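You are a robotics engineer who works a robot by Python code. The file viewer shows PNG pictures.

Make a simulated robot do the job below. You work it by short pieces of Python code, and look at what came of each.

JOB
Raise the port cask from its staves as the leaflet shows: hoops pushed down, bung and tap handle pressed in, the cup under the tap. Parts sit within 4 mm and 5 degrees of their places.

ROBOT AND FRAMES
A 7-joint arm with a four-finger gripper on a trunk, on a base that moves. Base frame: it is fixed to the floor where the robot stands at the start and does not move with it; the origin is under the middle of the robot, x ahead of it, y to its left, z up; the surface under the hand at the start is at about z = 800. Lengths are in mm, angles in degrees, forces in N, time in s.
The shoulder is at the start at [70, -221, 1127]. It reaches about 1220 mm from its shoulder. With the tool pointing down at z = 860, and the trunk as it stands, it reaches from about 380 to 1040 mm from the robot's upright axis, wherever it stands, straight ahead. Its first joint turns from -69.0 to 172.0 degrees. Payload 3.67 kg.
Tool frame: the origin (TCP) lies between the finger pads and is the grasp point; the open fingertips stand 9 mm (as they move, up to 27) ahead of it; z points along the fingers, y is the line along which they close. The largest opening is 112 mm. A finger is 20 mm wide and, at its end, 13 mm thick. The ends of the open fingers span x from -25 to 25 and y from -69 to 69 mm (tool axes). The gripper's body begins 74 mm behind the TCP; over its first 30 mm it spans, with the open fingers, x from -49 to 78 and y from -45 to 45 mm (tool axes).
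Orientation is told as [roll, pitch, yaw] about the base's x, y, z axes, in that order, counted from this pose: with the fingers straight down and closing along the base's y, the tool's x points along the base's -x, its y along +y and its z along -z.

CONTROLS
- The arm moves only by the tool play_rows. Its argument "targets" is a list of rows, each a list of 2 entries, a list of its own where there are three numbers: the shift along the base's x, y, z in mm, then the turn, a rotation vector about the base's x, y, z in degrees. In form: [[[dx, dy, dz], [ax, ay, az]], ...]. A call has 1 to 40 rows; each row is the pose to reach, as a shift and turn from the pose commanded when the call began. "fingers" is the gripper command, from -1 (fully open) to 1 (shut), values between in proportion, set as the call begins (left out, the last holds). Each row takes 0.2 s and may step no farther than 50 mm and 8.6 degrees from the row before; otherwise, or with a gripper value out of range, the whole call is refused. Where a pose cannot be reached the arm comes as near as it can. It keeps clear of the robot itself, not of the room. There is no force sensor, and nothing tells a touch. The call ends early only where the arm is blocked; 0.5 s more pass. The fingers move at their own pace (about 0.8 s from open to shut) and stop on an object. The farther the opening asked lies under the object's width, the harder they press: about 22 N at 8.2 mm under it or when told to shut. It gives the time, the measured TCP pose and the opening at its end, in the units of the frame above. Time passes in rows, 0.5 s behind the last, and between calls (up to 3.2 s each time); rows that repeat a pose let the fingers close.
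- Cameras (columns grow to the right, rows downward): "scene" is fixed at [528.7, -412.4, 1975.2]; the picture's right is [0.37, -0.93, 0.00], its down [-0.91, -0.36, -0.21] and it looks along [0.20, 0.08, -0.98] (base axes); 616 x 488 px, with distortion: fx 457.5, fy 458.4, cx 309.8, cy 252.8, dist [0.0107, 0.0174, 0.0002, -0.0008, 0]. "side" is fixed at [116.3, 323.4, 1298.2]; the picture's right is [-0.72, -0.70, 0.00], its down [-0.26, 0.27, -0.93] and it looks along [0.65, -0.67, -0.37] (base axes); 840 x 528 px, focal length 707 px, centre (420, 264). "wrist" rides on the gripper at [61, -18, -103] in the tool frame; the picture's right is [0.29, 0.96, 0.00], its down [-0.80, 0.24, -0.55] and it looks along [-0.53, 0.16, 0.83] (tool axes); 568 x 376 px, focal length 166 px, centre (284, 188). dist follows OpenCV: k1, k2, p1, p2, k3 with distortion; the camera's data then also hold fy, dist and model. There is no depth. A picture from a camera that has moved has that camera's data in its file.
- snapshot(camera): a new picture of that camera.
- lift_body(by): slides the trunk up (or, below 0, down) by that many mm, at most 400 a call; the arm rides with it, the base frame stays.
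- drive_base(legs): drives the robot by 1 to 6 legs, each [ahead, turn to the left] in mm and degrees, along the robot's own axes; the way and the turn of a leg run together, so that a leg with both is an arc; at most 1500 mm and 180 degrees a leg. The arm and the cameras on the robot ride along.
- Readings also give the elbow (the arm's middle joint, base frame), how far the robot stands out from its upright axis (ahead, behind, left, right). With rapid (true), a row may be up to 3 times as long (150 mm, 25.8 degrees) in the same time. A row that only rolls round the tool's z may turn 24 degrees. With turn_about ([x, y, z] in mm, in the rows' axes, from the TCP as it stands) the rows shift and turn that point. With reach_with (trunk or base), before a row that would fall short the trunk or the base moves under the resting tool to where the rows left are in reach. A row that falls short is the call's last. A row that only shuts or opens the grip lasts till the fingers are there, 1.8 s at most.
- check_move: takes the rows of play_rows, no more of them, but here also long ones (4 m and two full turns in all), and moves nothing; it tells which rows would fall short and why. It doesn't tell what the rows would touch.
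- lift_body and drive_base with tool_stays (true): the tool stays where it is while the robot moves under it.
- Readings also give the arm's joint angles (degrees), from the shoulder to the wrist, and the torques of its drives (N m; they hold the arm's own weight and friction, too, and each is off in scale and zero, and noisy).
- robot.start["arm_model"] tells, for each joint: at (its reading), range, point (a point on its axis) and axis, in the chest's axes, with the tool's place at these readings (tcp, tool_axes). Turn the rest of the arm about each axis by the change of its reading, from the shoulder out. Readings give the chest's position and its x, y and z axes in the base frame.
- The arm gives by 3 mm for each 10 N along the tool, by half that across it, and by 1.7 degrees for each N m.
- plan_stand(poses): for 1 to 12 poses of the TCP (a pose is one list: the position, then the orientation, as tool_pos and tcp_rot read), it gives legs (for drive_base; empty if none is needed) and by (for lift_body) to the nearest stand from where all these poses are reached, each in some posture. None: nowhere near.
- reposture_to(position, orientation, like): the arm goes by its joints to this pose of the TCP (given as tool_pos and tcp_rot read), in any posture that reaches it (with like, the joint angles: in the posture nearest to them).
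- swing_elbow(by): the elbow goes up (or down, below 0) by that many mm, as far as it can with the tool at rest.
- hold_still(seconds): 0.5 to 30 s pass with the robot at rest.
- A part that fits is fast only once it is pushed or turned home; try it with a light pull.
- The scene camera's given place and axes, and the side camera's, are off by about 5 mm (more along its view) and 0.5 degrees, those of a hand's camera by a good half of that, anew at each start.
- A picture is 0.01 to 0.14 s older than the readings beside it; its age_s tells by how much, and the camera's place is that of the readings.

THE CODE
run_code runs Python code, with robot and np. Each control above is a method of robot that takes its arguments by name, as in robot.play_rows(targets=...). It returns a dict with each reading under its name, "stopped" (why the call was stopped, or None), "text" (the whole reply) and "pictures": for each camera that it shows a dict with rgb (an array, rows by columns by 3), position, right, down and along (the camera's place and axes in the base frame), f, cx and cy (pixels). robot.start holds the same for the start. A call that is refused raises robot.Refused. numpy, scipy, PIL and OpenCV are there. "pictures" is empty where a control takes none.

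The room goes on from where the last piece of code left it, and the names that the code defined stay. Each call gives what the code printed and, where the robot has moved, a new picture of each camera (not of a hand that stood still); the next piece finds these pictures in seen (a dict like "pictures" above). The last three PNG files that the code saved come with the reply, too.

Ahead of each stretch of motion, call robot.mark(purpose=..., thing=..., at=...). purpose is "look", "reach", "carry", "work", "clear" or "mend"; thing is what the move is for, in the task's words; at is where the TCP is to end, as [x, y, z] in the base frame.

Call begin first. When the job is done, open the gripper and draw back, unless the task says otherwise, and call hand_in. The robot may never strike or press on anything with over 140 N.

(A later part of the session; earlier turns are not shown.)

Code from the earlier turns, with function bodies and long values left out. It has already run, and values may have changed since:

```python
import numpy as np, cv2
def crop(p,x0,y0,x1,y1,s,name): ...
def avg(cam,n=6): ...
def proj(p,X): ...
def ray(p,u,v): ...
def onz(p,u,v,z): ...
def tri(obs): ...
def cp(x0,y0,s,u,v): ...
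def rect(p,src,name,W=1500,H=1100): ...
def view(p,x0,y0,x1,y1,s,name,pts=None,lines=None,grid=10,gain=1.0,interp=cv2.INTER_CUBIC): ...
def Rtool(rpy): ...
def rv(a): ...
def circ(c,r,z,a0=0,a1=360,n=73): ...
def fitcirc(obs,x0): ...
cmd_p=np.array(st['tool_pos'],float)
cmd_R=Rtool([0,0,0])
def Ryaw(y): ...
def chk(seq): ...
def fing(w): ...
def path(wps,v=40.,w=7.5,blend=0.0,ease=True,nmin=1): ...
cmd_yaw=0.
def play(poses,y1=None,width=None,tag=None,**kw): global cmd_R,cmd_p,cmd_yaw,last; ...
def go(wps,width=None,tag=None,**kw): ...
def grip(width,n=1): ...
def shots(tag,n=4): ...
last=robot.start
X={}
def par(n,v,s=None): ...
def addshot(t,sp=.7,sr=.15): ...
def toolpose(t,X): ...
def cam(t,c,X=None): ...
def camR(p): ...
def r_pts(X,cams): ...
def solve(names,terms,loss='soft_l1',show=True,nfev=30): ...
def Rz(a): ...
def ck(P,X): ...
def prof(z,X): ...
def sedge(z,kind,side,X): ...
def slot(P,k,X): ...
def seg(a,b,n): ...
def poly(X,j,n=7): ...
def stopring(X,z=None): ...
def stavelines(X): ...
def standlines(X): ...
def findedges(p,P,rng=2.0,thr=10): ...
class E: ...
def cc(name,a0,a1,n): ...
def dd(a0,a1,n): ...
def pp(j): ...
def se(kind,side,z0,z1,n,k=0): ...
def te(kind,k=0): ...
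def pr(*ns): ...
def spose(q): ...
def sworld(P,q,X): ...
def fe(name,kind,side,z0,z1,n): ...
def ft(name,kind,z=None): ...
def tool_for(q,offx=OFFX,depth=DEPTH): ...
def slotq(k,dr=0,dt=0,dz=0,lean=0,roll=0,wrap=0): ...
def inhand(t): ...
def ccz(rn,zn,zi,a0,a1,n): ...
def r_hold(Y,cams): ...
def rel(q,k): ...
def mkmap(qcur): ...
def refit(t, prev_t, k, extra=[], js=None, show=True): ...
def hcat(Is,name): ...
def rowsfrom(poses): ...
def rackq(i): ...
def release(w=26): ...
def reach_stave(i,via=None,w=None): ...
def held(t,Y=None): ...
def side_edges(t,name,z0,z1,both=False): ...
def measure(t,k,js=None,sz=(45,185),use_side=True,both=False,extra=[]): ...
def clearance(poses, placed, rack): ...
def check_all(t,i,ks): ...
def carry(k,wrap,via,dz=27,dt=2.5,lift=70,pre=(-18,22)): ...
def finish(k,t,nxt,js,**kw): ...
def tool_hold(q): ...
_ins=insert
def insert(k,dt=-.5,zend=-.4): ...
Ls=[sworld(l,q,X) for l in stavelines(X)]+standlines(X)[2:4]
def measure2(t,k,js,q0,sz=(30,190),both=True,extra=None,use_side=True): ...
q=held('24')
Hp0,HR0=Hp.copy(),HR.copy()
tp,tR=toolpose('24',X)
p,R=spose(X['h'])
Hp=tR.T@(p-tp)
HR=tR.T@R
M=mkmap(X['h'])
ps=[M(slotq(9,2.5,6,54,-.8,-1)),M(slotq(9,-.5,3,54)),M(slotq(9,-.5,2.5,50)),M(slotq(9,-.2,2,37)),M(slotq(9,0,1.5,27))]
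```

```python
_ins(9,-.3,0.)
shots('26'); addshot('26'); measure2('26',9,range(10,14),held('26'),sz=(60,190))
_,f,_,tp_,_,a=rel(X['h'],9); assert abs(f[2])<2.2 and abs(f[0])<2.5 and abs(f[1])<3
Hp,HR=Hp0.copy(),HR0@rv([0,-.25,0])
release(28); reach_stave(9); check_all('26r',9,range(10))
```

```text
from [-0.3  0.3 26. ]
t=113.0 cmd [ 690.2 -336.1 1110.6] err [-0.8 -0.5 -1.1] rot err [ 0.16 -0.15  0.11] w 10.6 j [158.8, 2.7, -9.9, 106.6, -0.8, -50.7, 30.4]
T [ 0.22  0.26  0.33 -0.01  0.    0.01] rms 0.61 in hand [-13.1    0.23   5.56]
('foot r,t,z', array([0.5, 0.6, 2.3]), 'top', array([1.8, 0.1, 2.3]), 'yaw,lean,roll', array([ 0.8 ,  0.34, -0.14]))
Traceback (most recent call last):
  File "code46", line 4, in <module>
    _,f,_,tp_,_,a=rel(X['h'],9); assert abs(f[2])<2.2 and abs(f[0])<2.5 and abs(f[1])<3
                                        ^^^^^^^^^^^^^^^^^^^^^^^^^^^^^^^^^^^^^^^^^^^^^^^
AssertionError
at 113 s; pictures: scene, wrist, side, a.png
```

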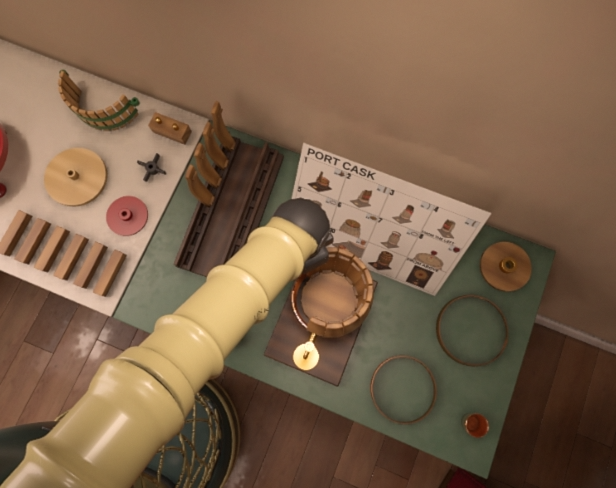

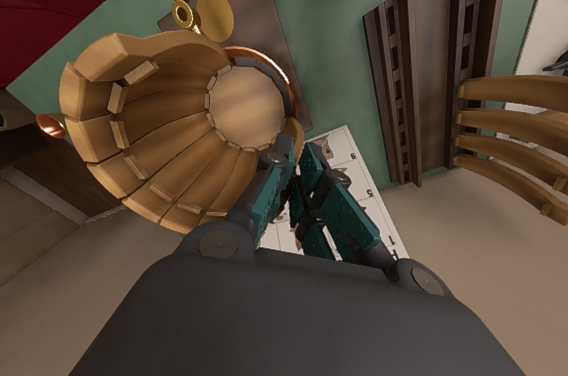

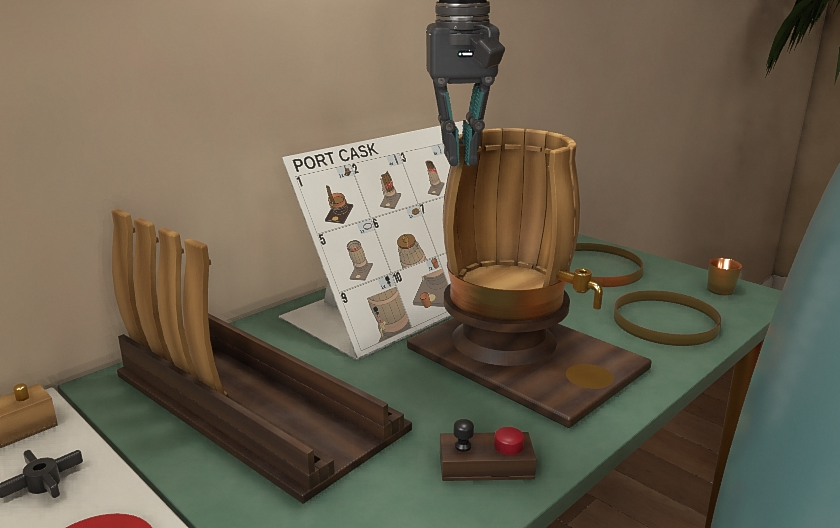

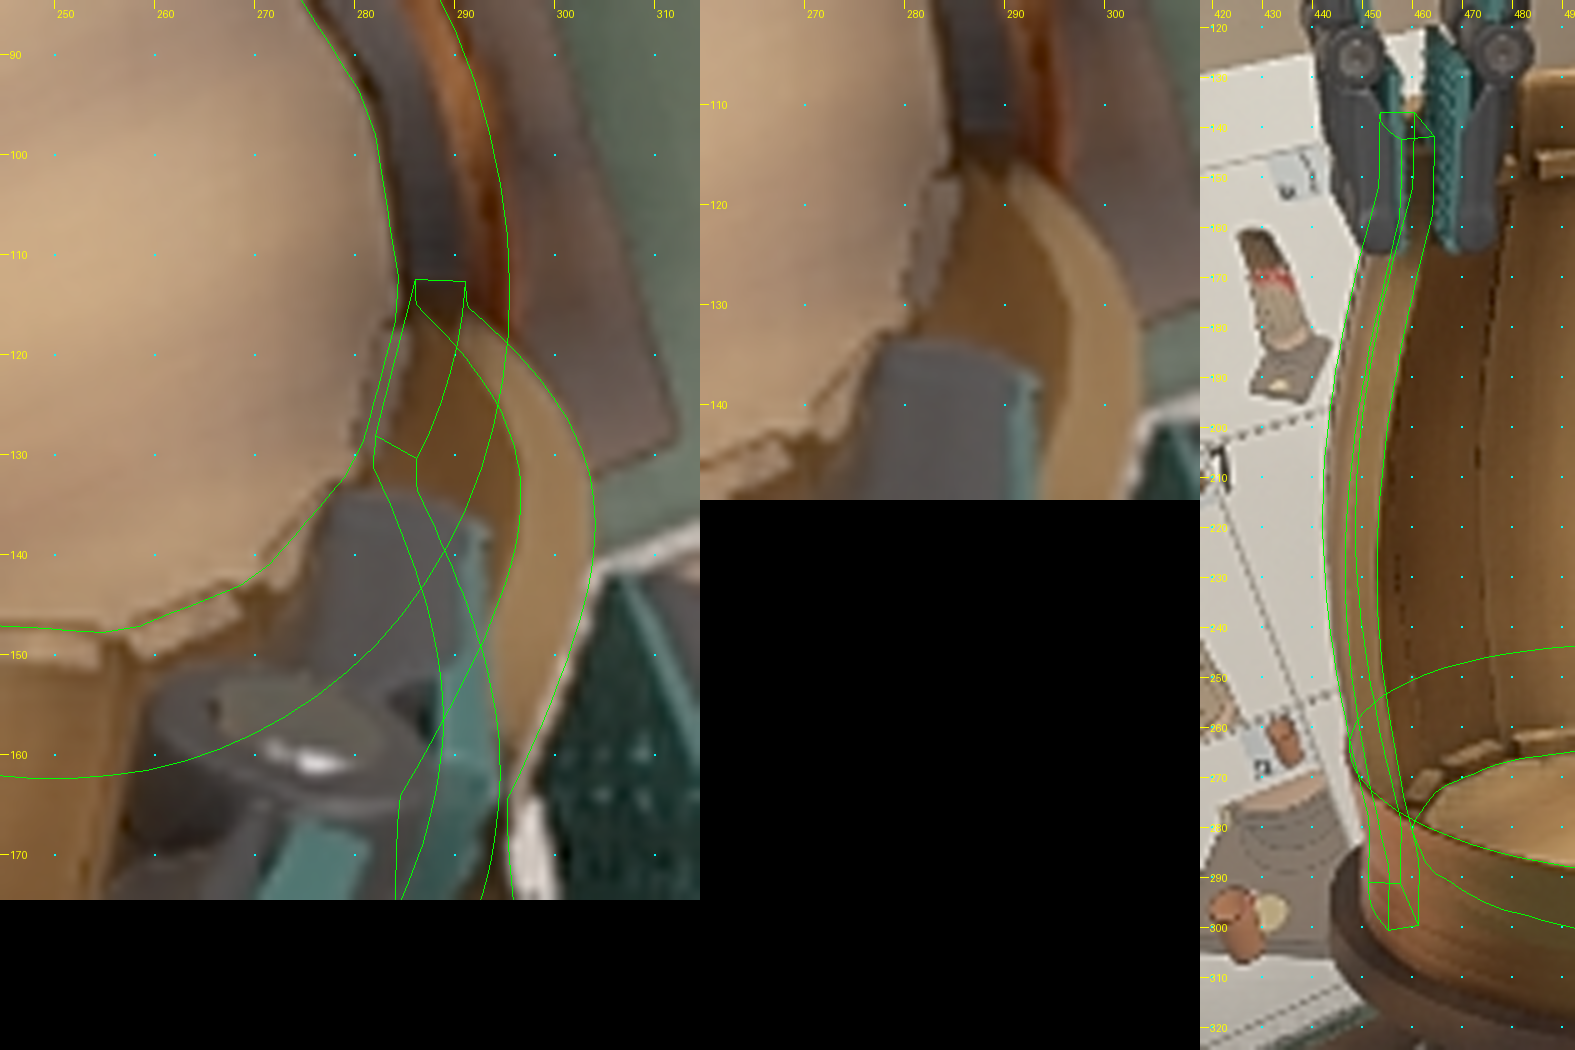

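```python
Hp,HR=Hp0.copy(),HR0@rv([0,-.25,0])
release(28); reach_stave(9); check_all('26r',9,range(10))
```

```text
t=113.6 cmd [ 690.2 -336.1 1110.6] err [-1.3 -0.5 -0.6] rot err [ 0.16 -0.15  0.11] w 27.4 j [158.8, 2.7, -9.9, 106.6, -0.8, -50.8, 30.4]
t=116.8 cmd [ 776.6  -15.7 1039.1] err [-0.7 -1.6  0.2] rot err [-0. -0. -0.] w 27.4 j [145.0, -8.1, 15.0, 92.2, -3.7, -52.3, 15.5]
at 117 s; pictures: scene, wrist, side, b.png
```

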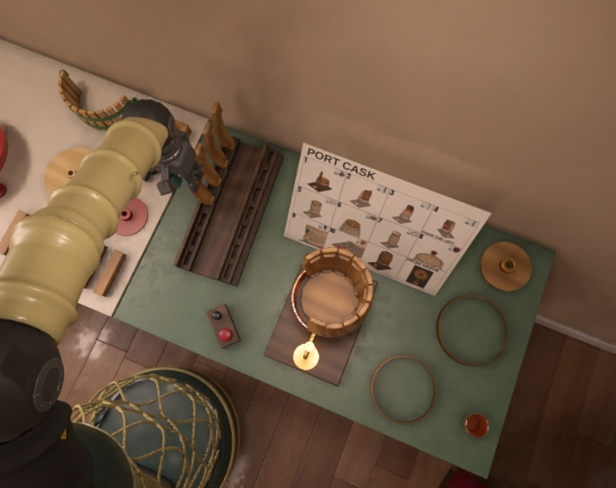

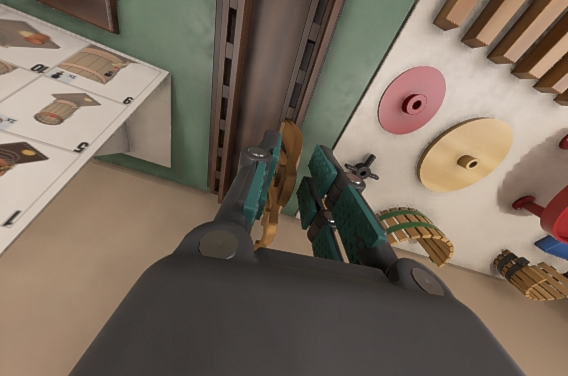

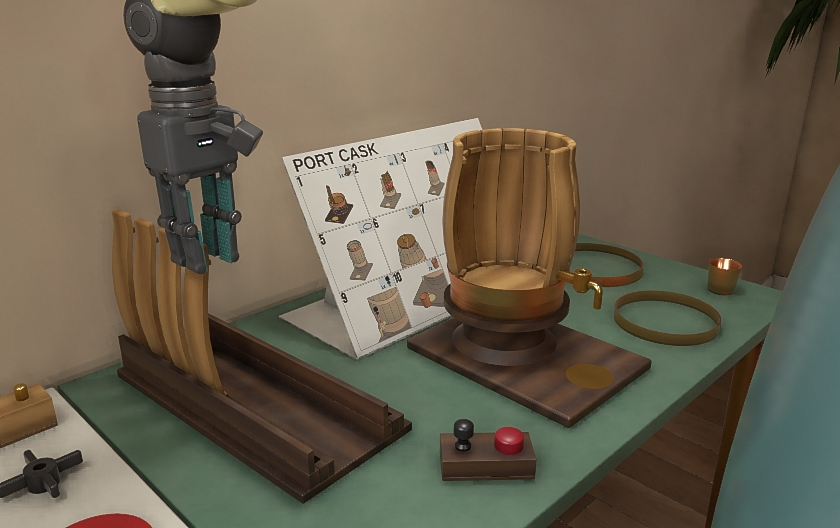

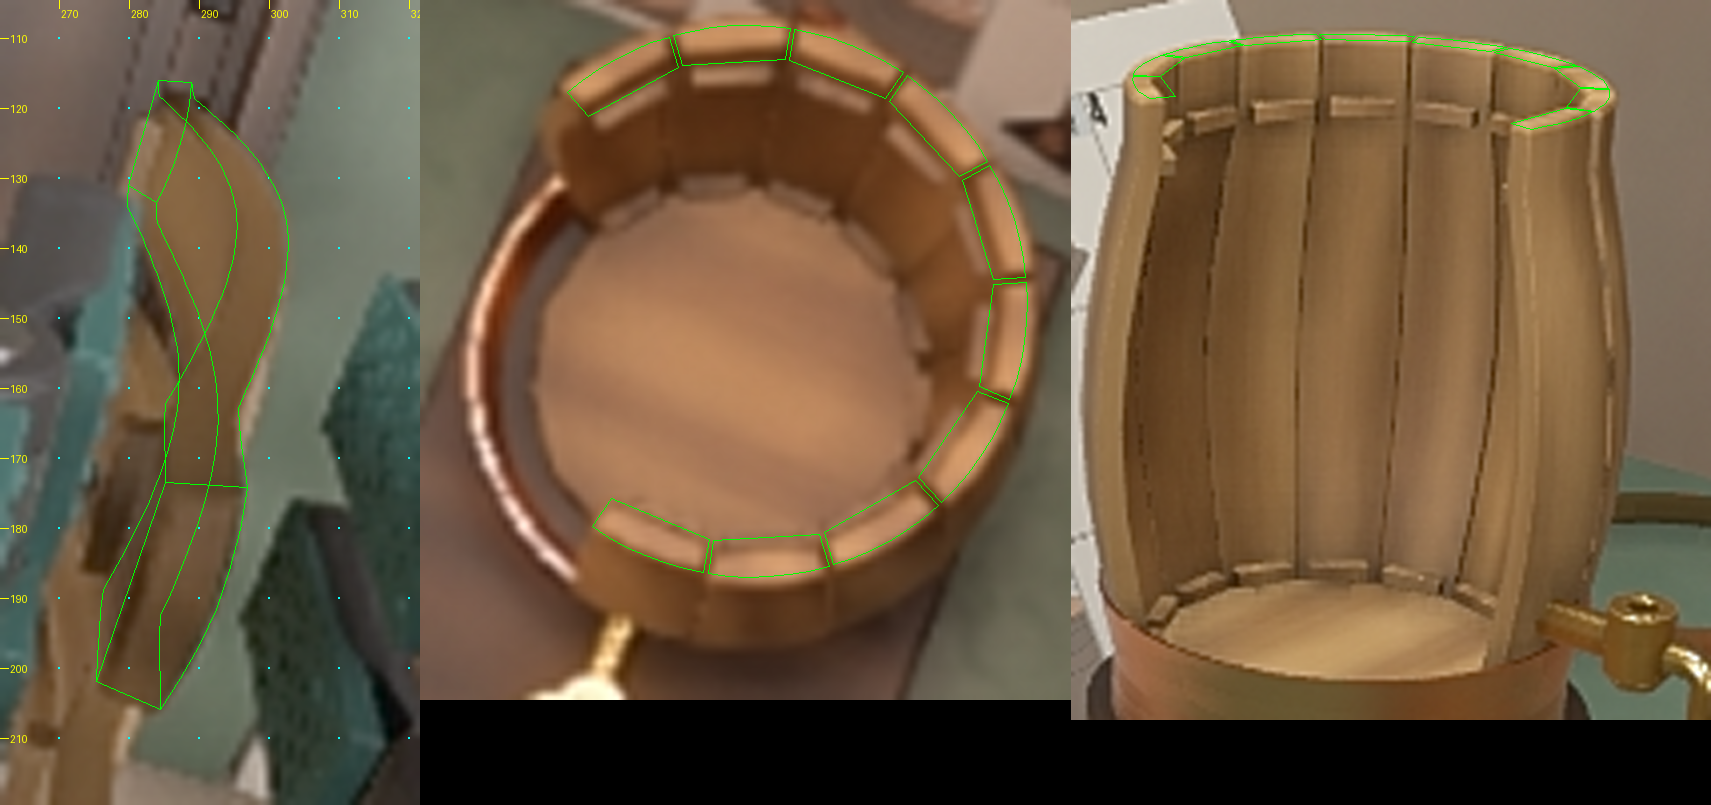

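```python
def carry2(k,wrap,via,pre,dt=2.,dz=27,lift=70,dta=5):
    robot.mark(purpose='carry',thing='stave %d'%k,at=list(map(float,tool_hold(slotq(k,wrap=wrap))[0])))
    H=lambda *a:tool_hold(slotq(k,*a,wrap=wrap))
    a0=H(pre[0],pre[1],68); a=H(1.5,dta,64)
    y0,y1=cmd_yaw,a[1][0]
    wps=[(cmd_p+[0,0,lift],(cmd_yaw,cmd_R))]+[(p,y0+f*(y1-y0)) for p,f in via]+[a0]
    poses,_=path(wps,blend=.5,v=40,w=7.9,ease=False)
    poses=[(cmd_p+[0,0,14],cmd_R.copy())]+poses
    for s in (H(pre[0]*.35,dta+(pre[1]-dta)*.4,66),H(1.5,dta,64),H(-.3,(dta+dt)/2,59),H(-.6,(dta+2*dt)/3,48),H(-.5,dt,35),H(-.3,dt,dz)): poses.append((s[0],s[1][1]))
    c=robot.check_move(targets=rowsfrom(poses[:40]))['text']; assert c=='every row is in reach',c
    return poses,y1
poses,y1=carry2(10,-360,[([750,-105,1165],.3)],pre=(42,22))
o=clearance(poses,range(10),range(10,13)); assert o[:-6].min()>4
grip(0); play(poses,y1)
shots('27'); addshot('27'); measure2('27',10,range(11,14),held('27'),sz=(45,190),both=False)
```

```text
staves [220 203 185 167 150 132 114  96  78  61  46  34  23  15  10   5   5   4   4   3   3   2   2   2] 
rim [223 207 188 170 152 134 116  99  82  65  48  34  24  21  20  19  17  15  11   8   7   6   3   3] rack min 14.0 leaflet min 115.0
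Traceback (most recent call last):
  File "code48", line 14, in <module>
    o=clearance(poses,range(10),range(10,13)); assert o[:-6].min()>4
                                                      ^^^^^^^^^^^^^^
AssertionError
at 117 s; pictures: scene, wrist, side
```

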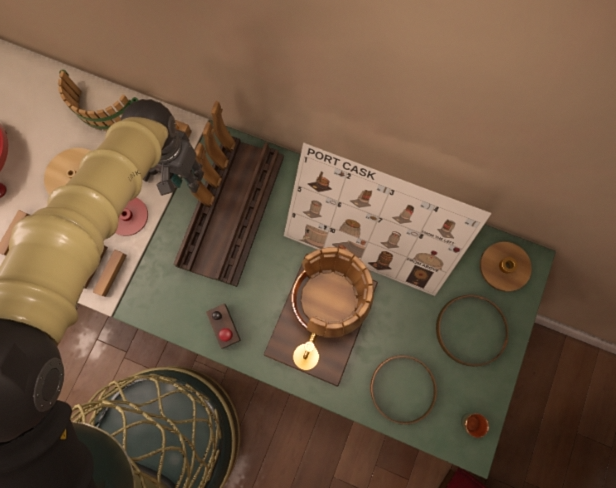

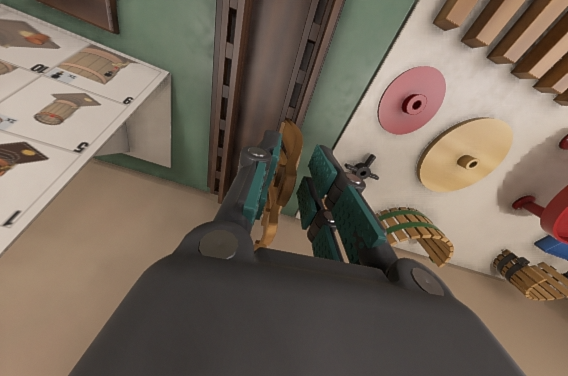

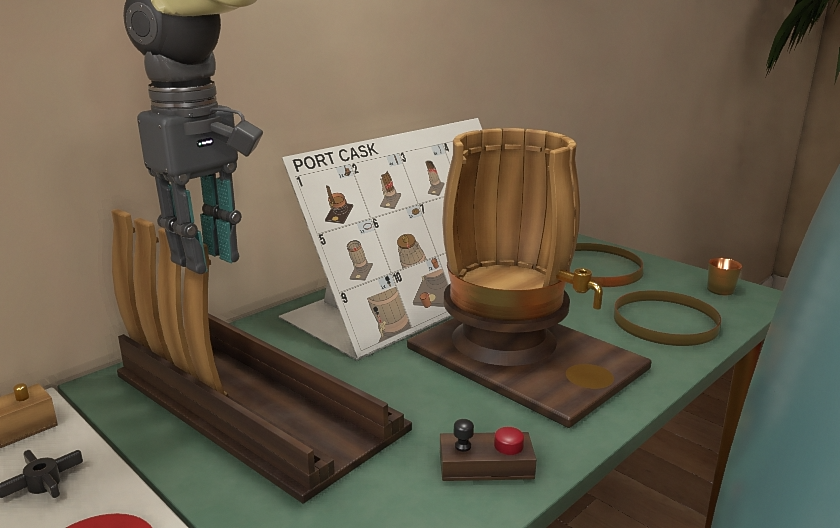

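```python
poses,y1=carry2(10,-360,[([750,-105,1165],.3)],pre=(42,22),dt=2.5,dta=6)
o=clearance(poses,range(10),range(10,13)); assert o[:-10].min()>4 and o.min()>1.5
grip(0); play(poses,y1)
shots('27'); addshot('27'); measure2('27',10,range(11,14),held('27'),sz=(45,190),both=False)
```

```text
staves [220 203 185 167 150 132 114  96  78  61  46  34  23  16  11   6   6   4   4   4   4   3   3   3] 
rim [223 207 188 170 152 134 116  99  82  65  48  34  24  21  20  19  17  15  11   8   7   6   3   3] rack min 14.0 leaflet min 115.0
t=117.6 cmd [ 776.6  -15.7 1039.1] err [-1.6 -0.9 -0.2] rot err [-0.  -0.  -0.1] w 10.2 j [144.9, -8.0, 14.9, 92.1, -3.7, -52.3, 15.4]
t=121.5 cmd [ 656.7 -328.8 1139.2] err [-1.3  1.1  1. ] rot err [-0.2   0.05 -0.26] w 10.2 j [164.4, 9.9, -4.7, 109.4, -9.5, -54.2, 11.7]
T [ 0.17 -0.27  0.15 -0.07 -0.02  0.03] rms 0.52 in hand [-14.13  -0.72  10.16]
('foot r,t,z', array([ 2.2,  1.7, 26.4]), 'top', array([-0.9,  1.2, 26.3]), 'yaw,lean,roll', array([-0.83, -0.82, -0.13]))
at 121 s; pictures: scene, wrist, side, a.png
```

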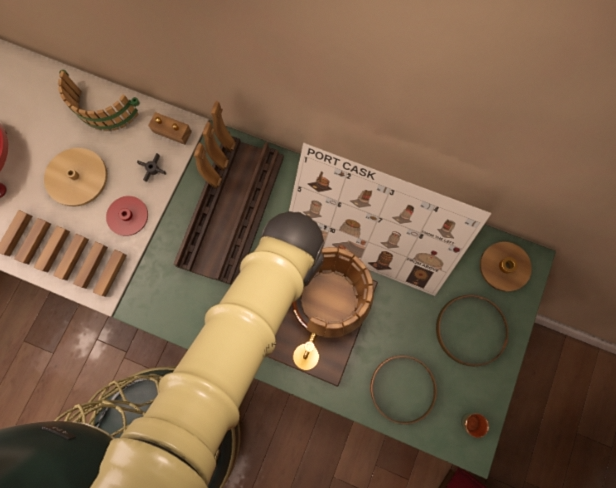

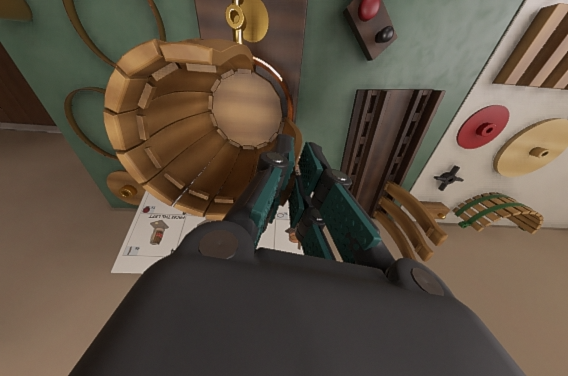

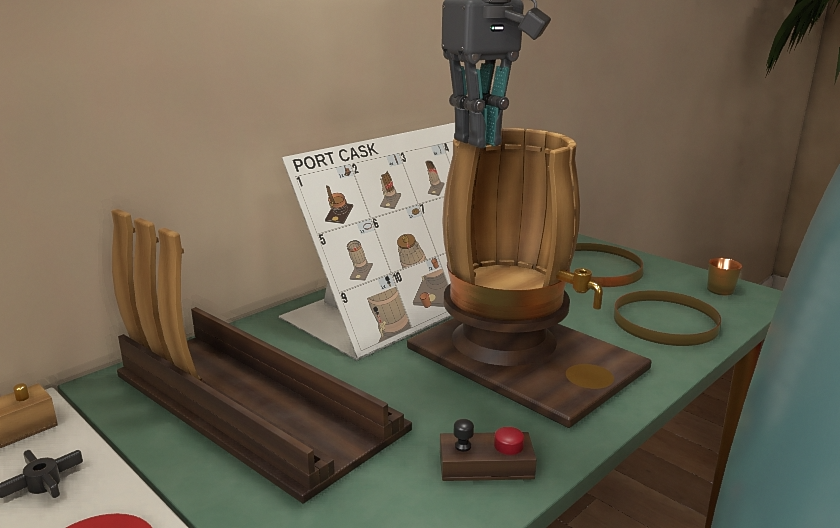

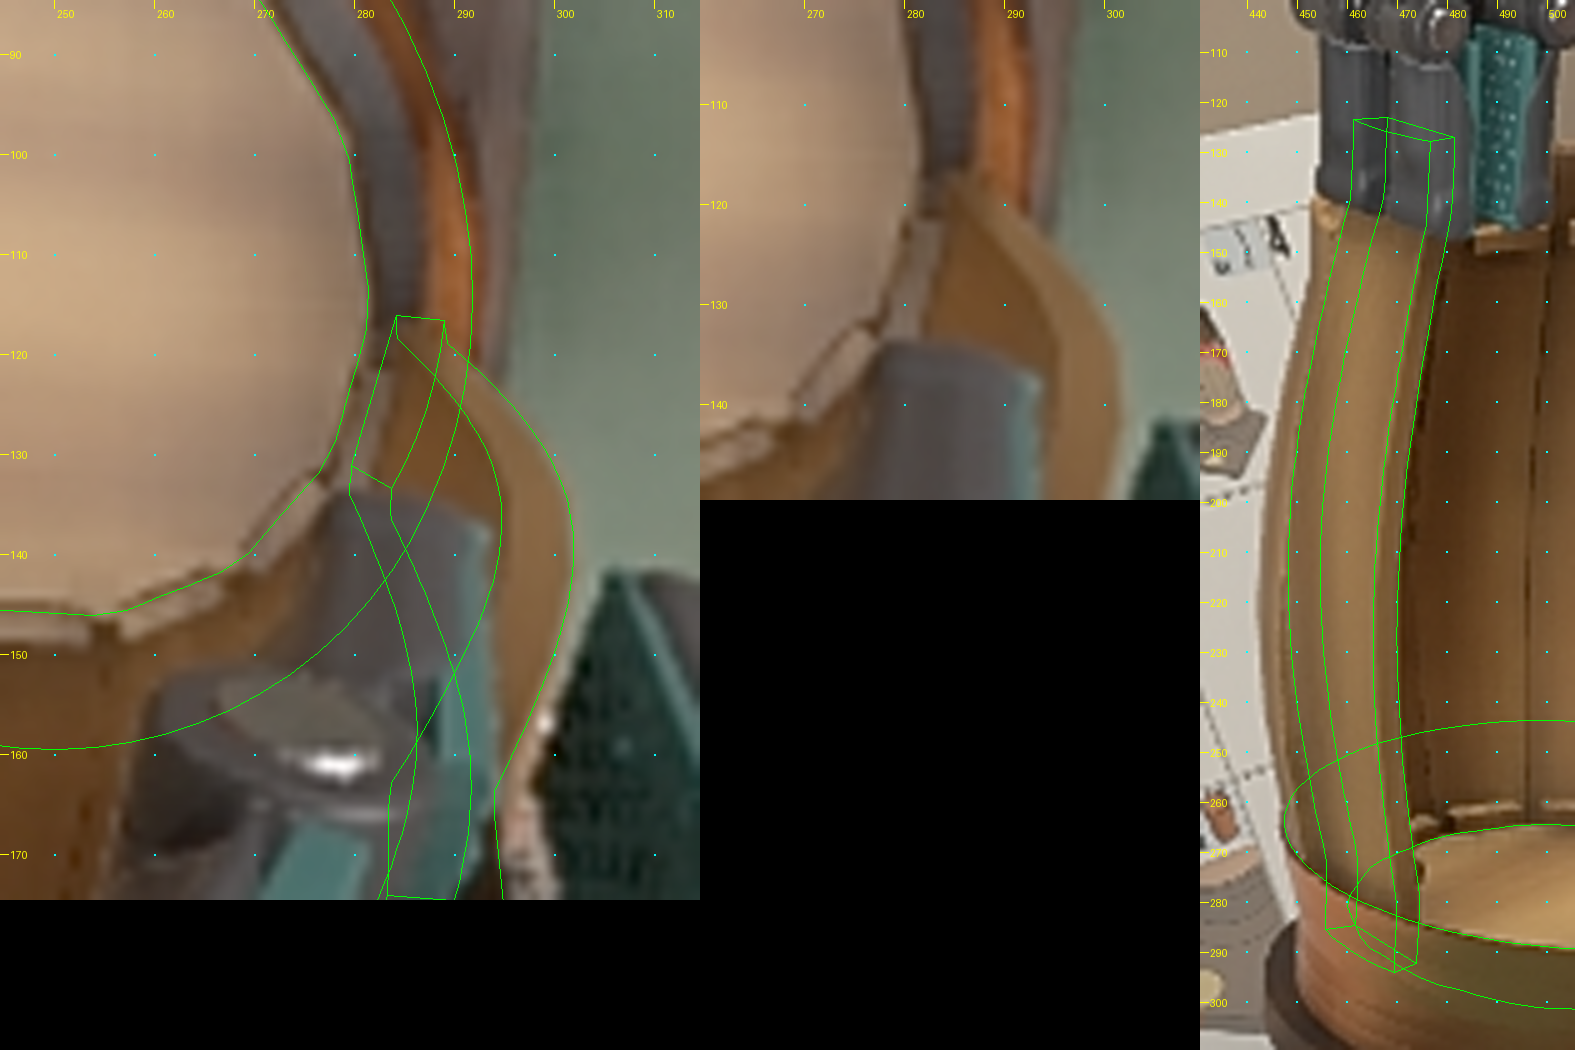

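```python
def finish2(k,t,nxt,js,dt=-.7,**kw):
    insert(k,dt)
    shots(t); addshot(t); measure2(t,k,js,held(t),sz=(60,190),both=False)
    _,f,_,tp_,_,a=rel(X['h'],k)
    assert abs(last['tool_pos'][2]-1112)<2.3 and abs(f[0])<2.5 and abs(f[1])<3, 'not seated'
    release(28); reach_stave(nxt,**kw); check_all(t+'r',nxt,range(k+1))
finish2(10,'28',10,range(11,14))
```

```text
from [ 2.2  1.7 26.7]
t=122.7 cmd [ 658.8 -328.  1112.1] err [-2.1 -0.2 -0.4] rot err [ 0.39 -0.18  0.01] w 10.2 j [162.6, 10.2, -4.6, 110.6, -10.5, -51.2, 11.4]
T [ 0.36 -0.03  0.11 -0.03 -0.04  0.02] rms 0.57 in hand [-13.61  -0.5   10.44]
('foot r,t,z', array([-0.7,  0.3, -1.6]), 'top', array([ 0.1, -0.3, -1.6]), 'yaw,lean,roll', array([ 0.36,  0.21, -0.17]))
t=123.4 cmd [ 658.8 -328.  1112.1] err [-1.4 -0.5 -0.8] rot err [ 0.16  0.18 -0.09] w 27.5 j [162.4, 10.0, -4.6, 110.4, -10.5, -51.6, 11.5]
t=126.6 cmd [ 830.3  -12.2 1039.1] err [-1.2 -0.1  1.1] rot err [-0.09 -0.21 -0.1 ] w 27.5 j [139.8, -8.5, 14.1, 82.8, -4.3, -56.5, 15.0]
at 127 s; pictures: scene, wrist, side, a.png, b.png
```

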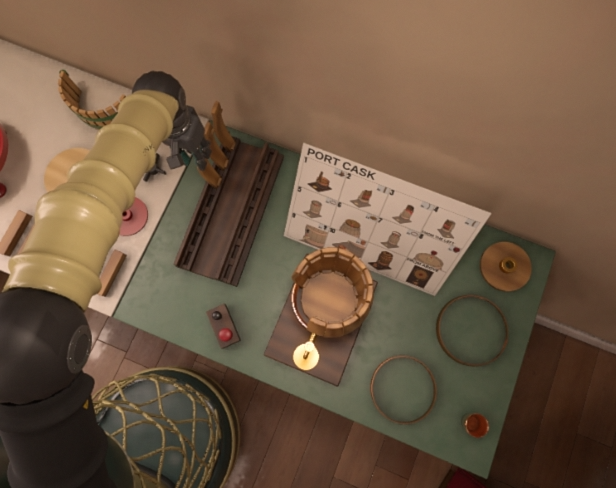

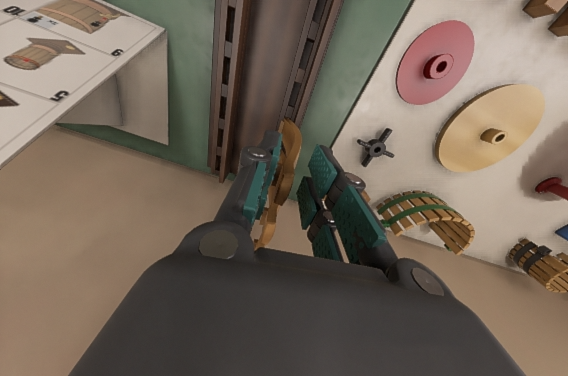

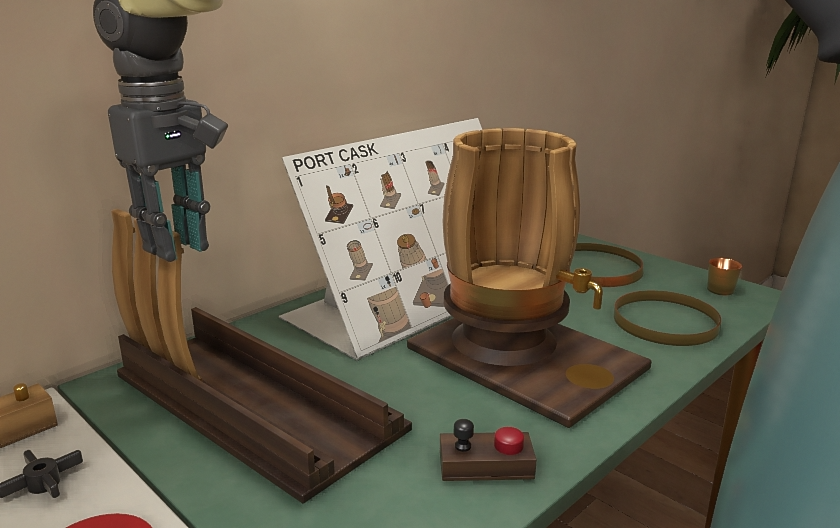

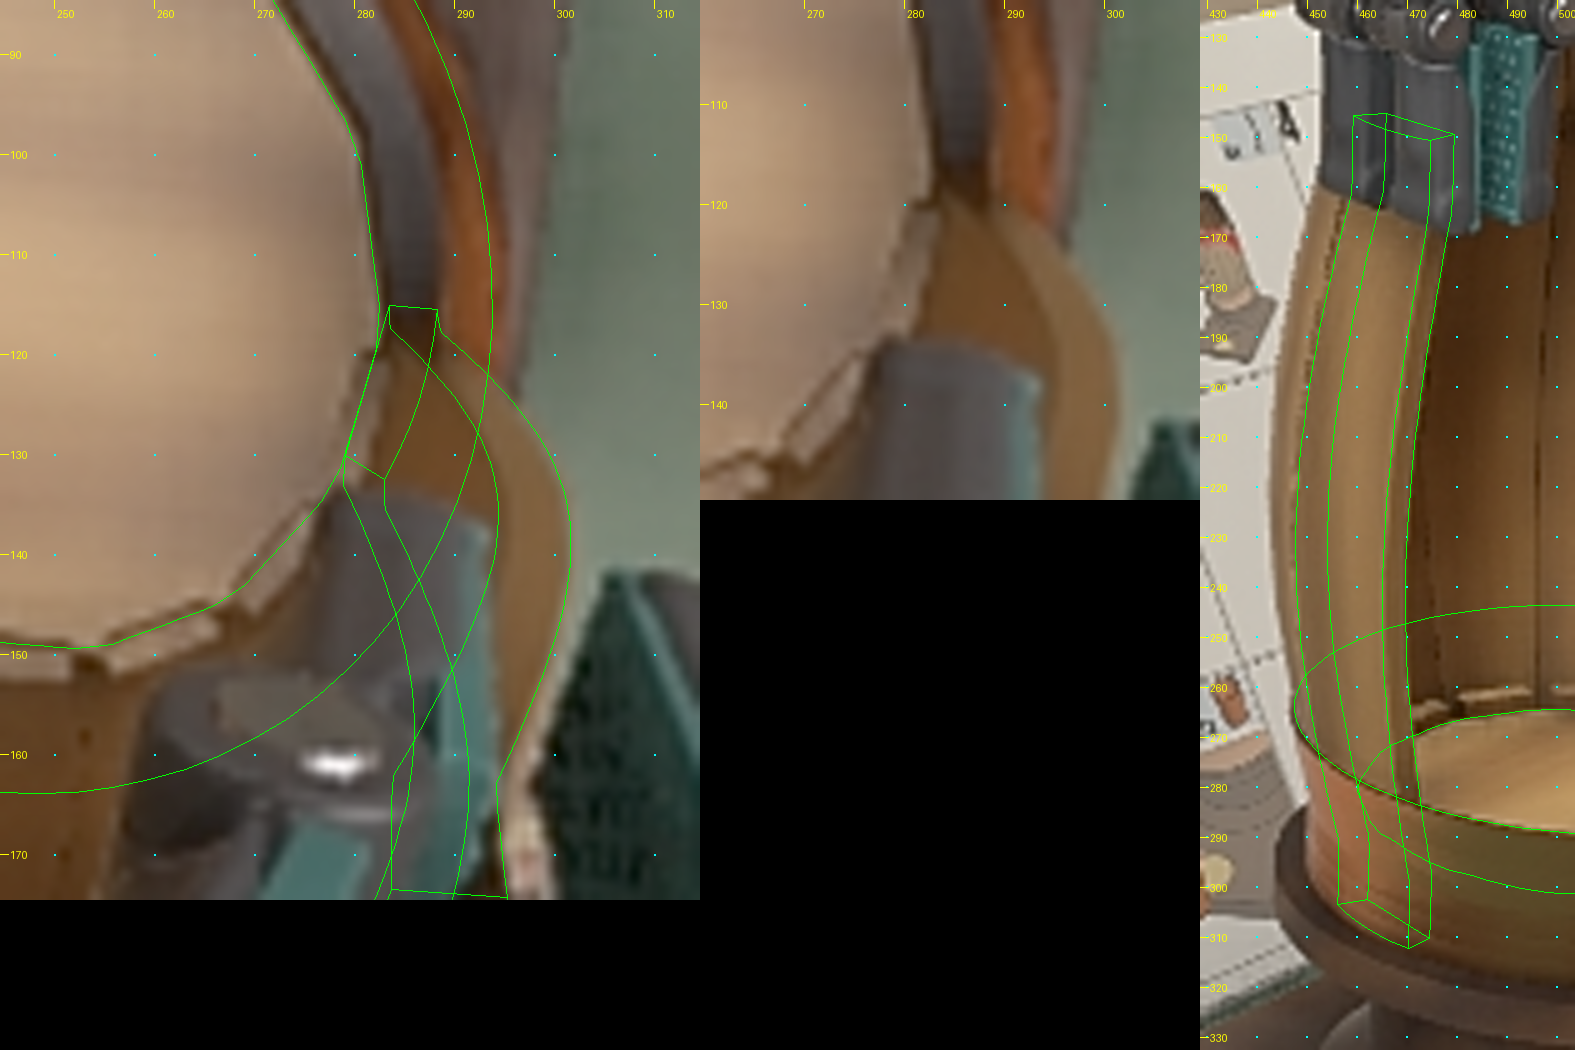

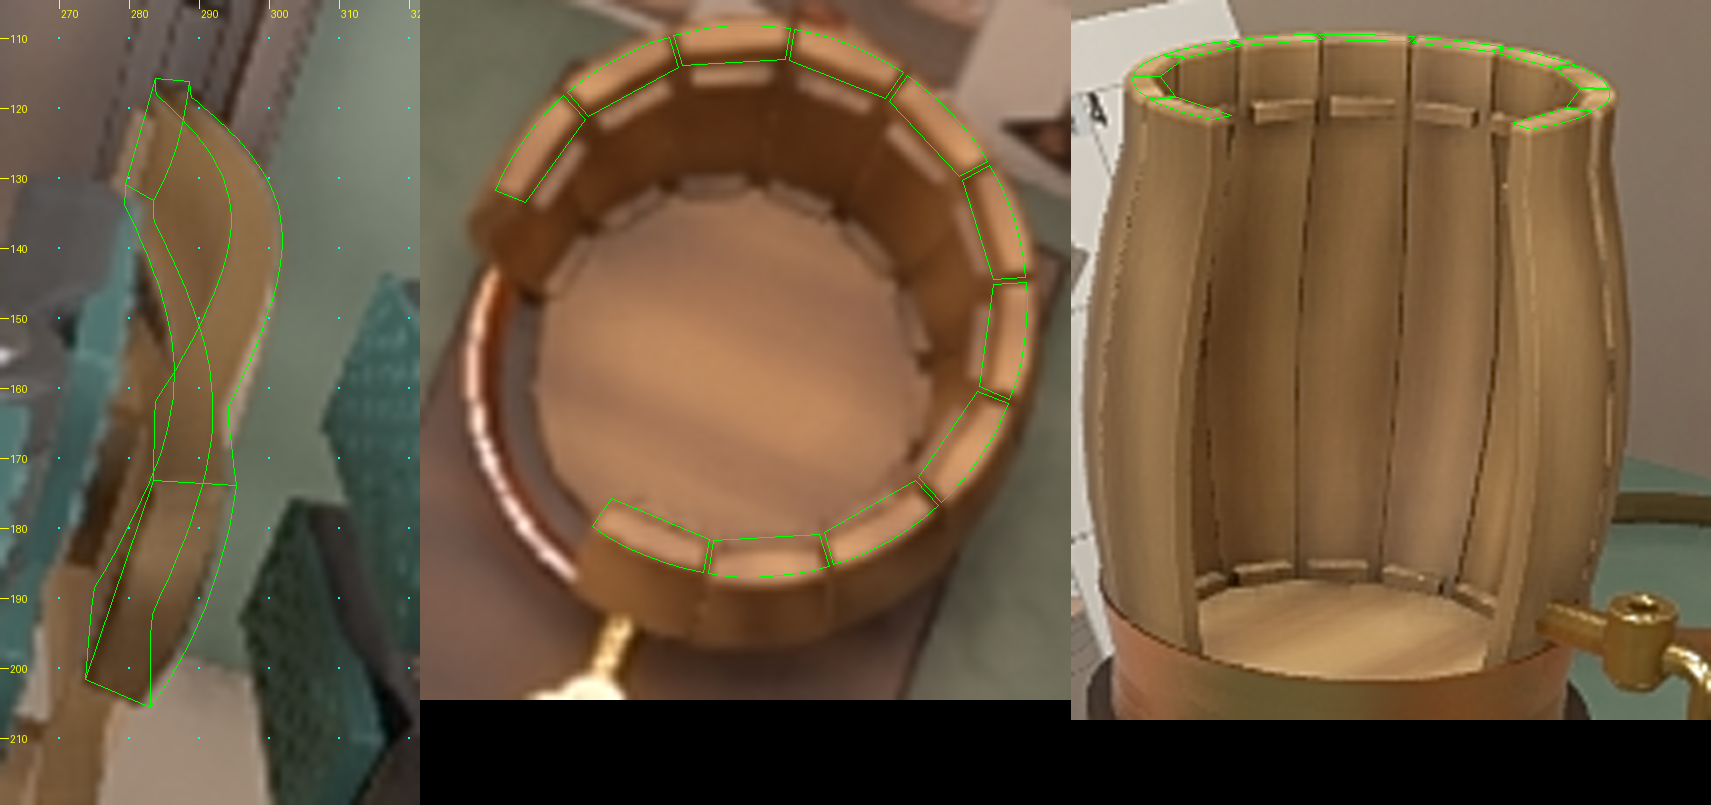

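```python
poses,y1=carry2(11,-360,[([775,-95,1165],.3)],pre=(42,12),dt=2.5,dta=6)
o=clearance(poses,range(11),range(11,13)); assert o[:-10].min()>4 and o.min()>1.5
grip(0); play(poses,y1)
shots('29'); addshot('29'); measure2('29',11,range(12,14),held('29'),sz=(45,190),both=False,extra=lambda:[E('29','wrist',ccz('rimo','rim',1,118,160,8),.6)])
view(cam('29','wrist'),90,0,330,240,6,'b.png',lines=[slot(stopring(X),k,X) for k in range(11)]+[slot(l,0,X) for l in stavelines(X)[:4]],gain=1.2,grid=20)
```

```text
staves [180 163 146 129 113  97  82  67  55  43  32  27  17  12   9   6   6   4   4   4   3   3   3   3] 
rim [185 168 151 135 119 104  89  75  62  51  41  33  24  21  20  19  17  15  11   8   8   6   4   4] rack min 14.0 leaflet min 115.0
t=127.1 cmd [ 830.3  -12.2 1039.1] err [-0.8 -0.5  0.7] rot err [ 0.01 -0.2  -0.1 ] w 10.4 j [139.8, -8.5, 14.1, 82.8, -4.3, -56.4, 14.9]
t=132.1 cmd [ 625.4 -335.5 1139.2] err [-1.8  1.3  0.8] rot err [-0.08 -0.12 -0.18] w 10.4 j [166.7, 31.0, 9.7, 113.3, -36.3, -62.4, 9.7]
T [ 0.17 -0.28  0.08 -0.11  0.01 -0.02] rms 0.83 in hand [-15.26  -0.57  12.42]
('foot r,t,z', array([ 3.4,  2. , 24.1]), 'top', array([-0.9,  0.5, 24. ]), 'yaw,lean,roll', array([-0.41, -1.13, -0.42]))
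at 132 s; pictures: scene, wrist, side, a.png, b.png
```

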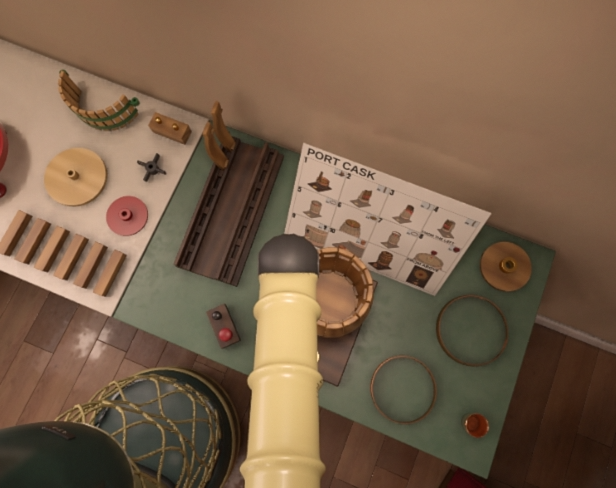

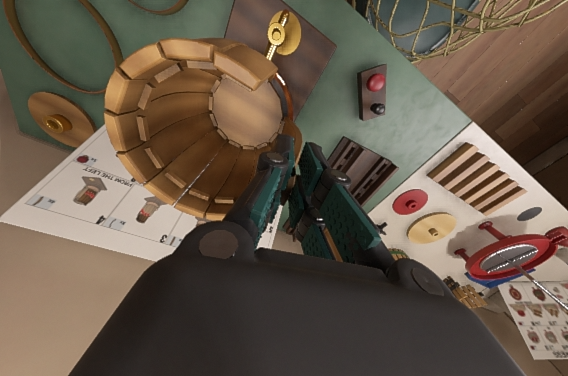

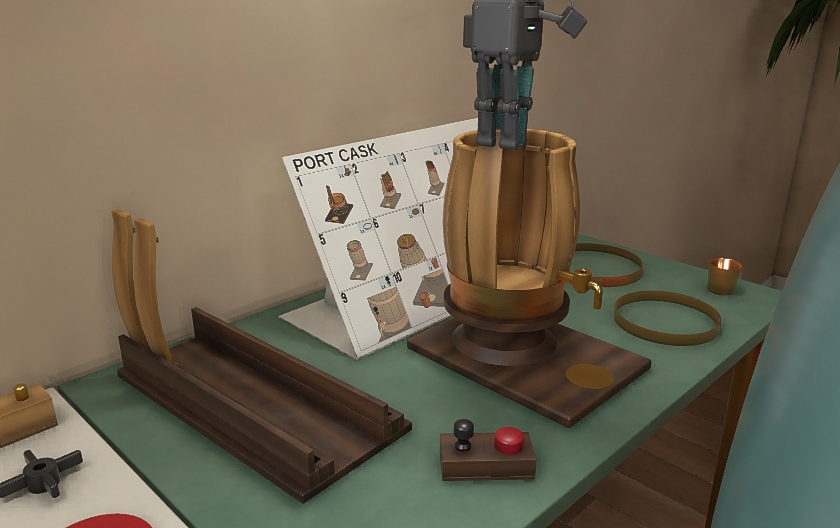

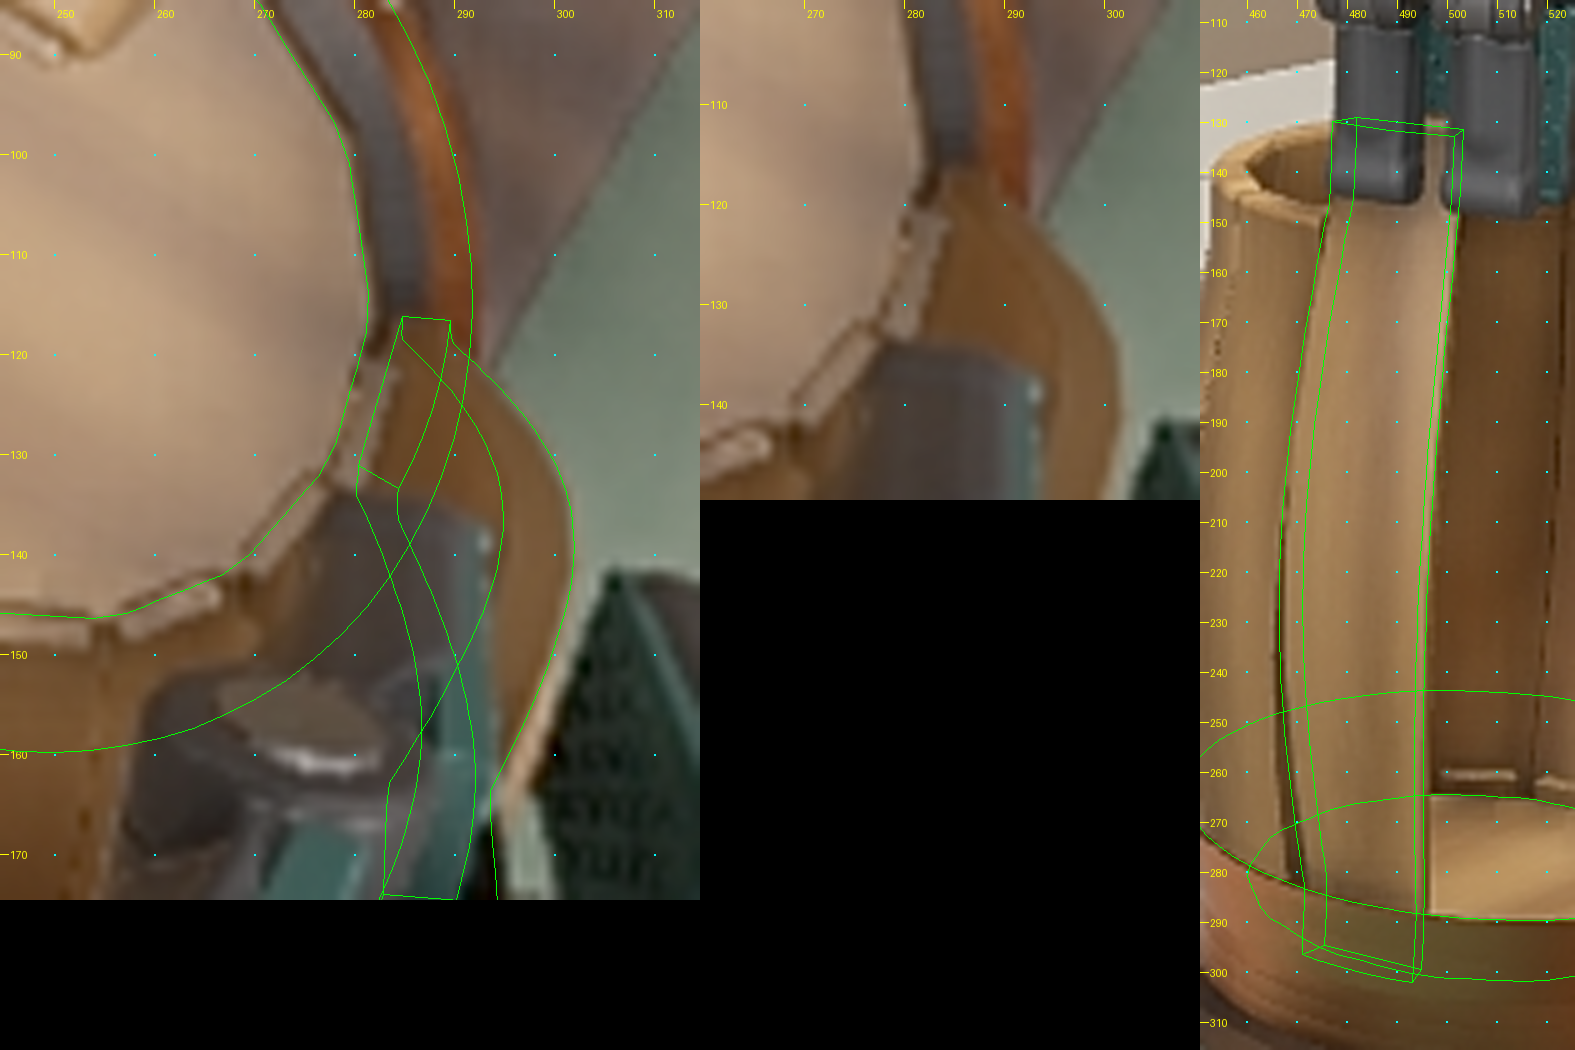

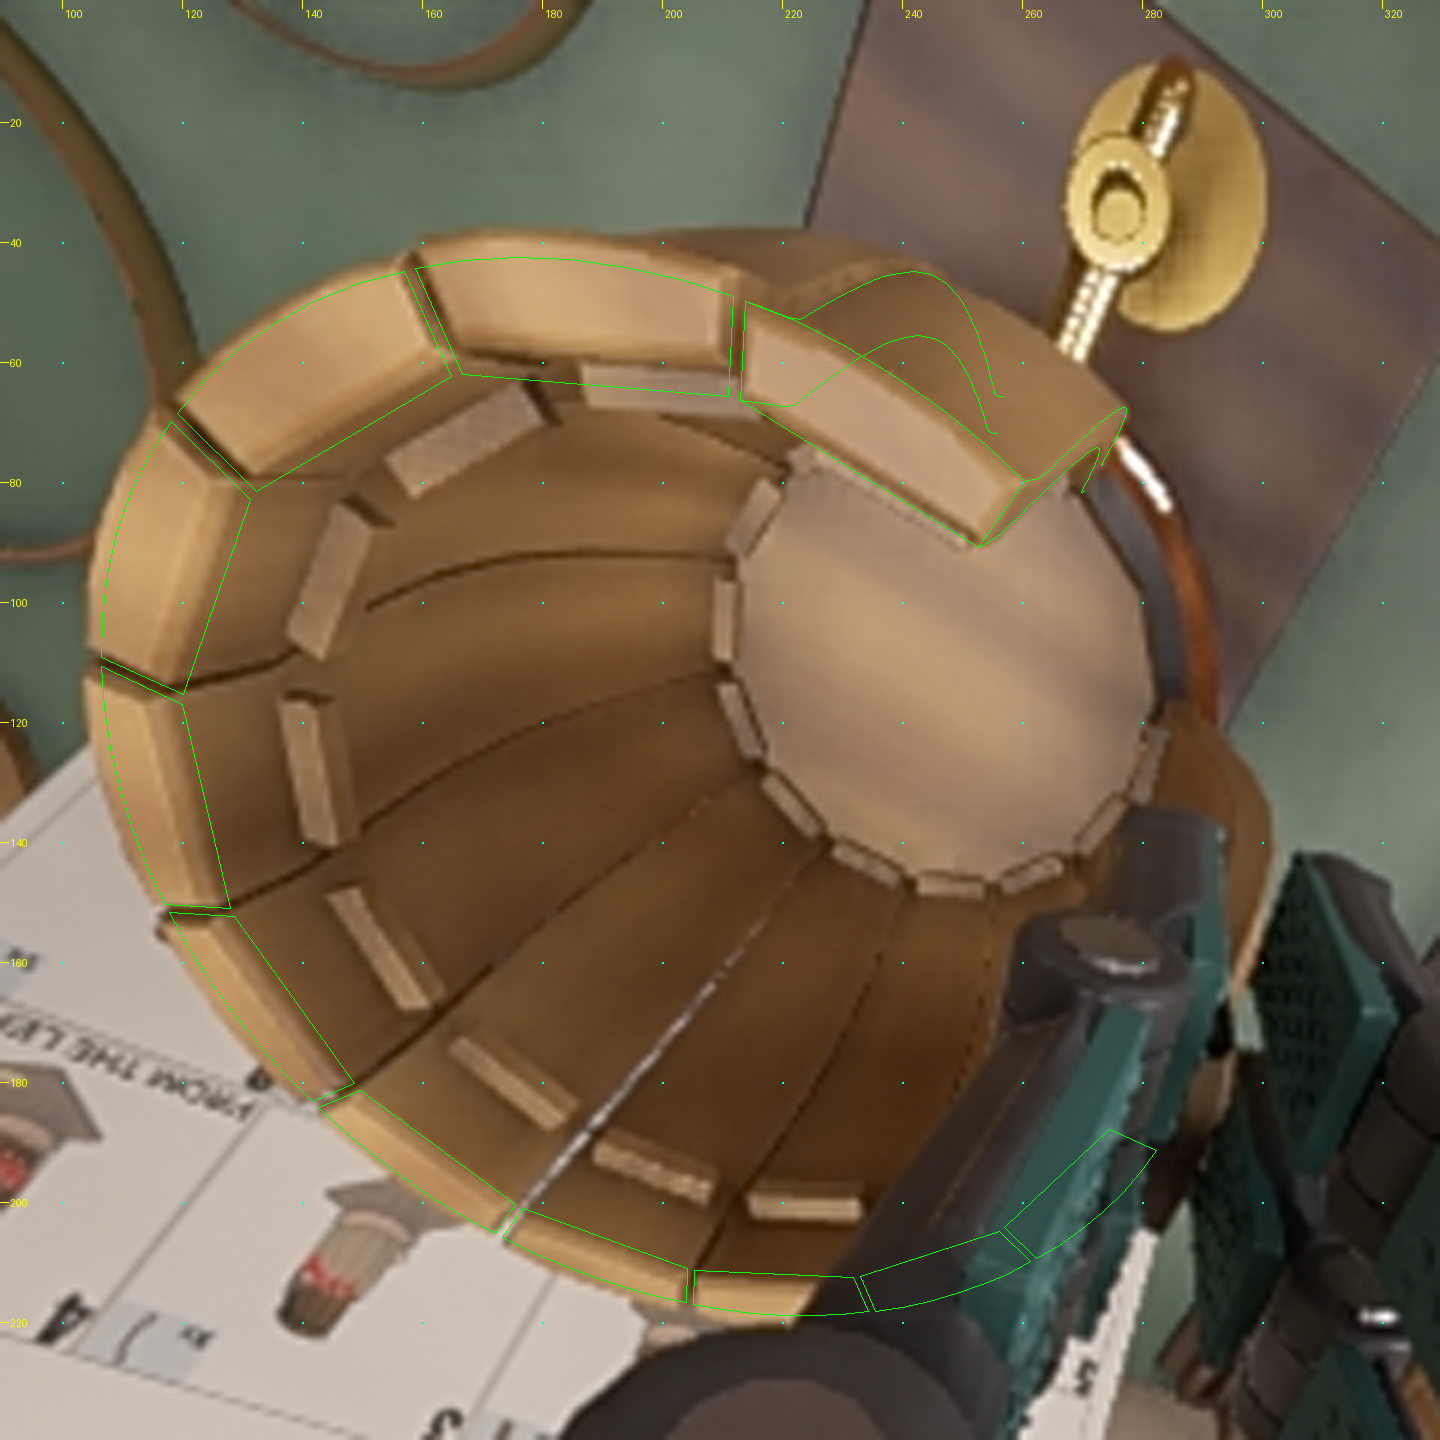

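```python
def measure3(t,k,js,sz=(60,190),inner=False,extra=None,sidefn=None):
    addshot(t); par('h',held(t),[5,5,5,1.,1.,1.])
    def r_h(Y,cams):
        tp,tR=toolpose(t,Y); return (tR.T@(Y['h'][:3]-tp)-Hp)/[.8,.3,.3]
    Es=[E(t,'wrist',pp(j)) for j in js]+[E(t,'wrist',fe('h','o',1,55,150,14),thr=6),E(t,'wrist',ft('h',1,0))]+(extra() if extra else [])
    if inner: Es.append(E(t,'wrist',fe('h','i',1,30,110,10),thr=5))
    Es+=sidefn() if sidefn else side_edges(t,'h',*sz)
    for rng in (1.8,1.4,1.2):
        for e in Es: e.find(rng)
        s=solve(['T'+t,'h'],Es+[r_h],show=False,nfev=6)
    tp,tR=toolpose(t,X)
    print('T',X['T'+t],'rms',np.sqrt(np.mean(s.fun**2)).round(2),'in hand',tR.T@(X['h'][:3]-tp)); print(rel(X['h'],k))
    Ls=[sworld(l,X['h'],X) for l in stavelines(X)]+standlines(X)[2:4]
    u,v=proj(cam(t,'side'),X['h'][:3])[0]
    hcat([view(cam(t,'wrist'),265,95,315,175,12,None,lines=Ls,gain=1.4),view(cam(t,'wrist'),270,100,305,150,12,None,gain=1.7),view(cam(t,'side'),u-35,v-15,u+35,v+175,6,None,lines=Ls,gain=1.2)],'a.png')
tapref=lambda t:[E(t,'wrist',te('i')),E(t,'wrist',te(-1),thr=6),E(t,'wrist',dd(-60,150,10))]
measure3('29',11,range(12,14),extra=lambda:tapref('29'))
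```

```text
T [ 0.38 -0.31  0.12 -0.02 -0.03 -0.04] rms 0.57 in hand [-15.14  -0.34   9.41]
('foot r,t,z', array([ 2.3,  1.9, 27.1]), 'top', array([-0.8,  0.4, 27.1]), 'yaw,lean,roll', array([ 0.1 , -0.81, -0.38]))
at 132 s; pictures: a.png
```

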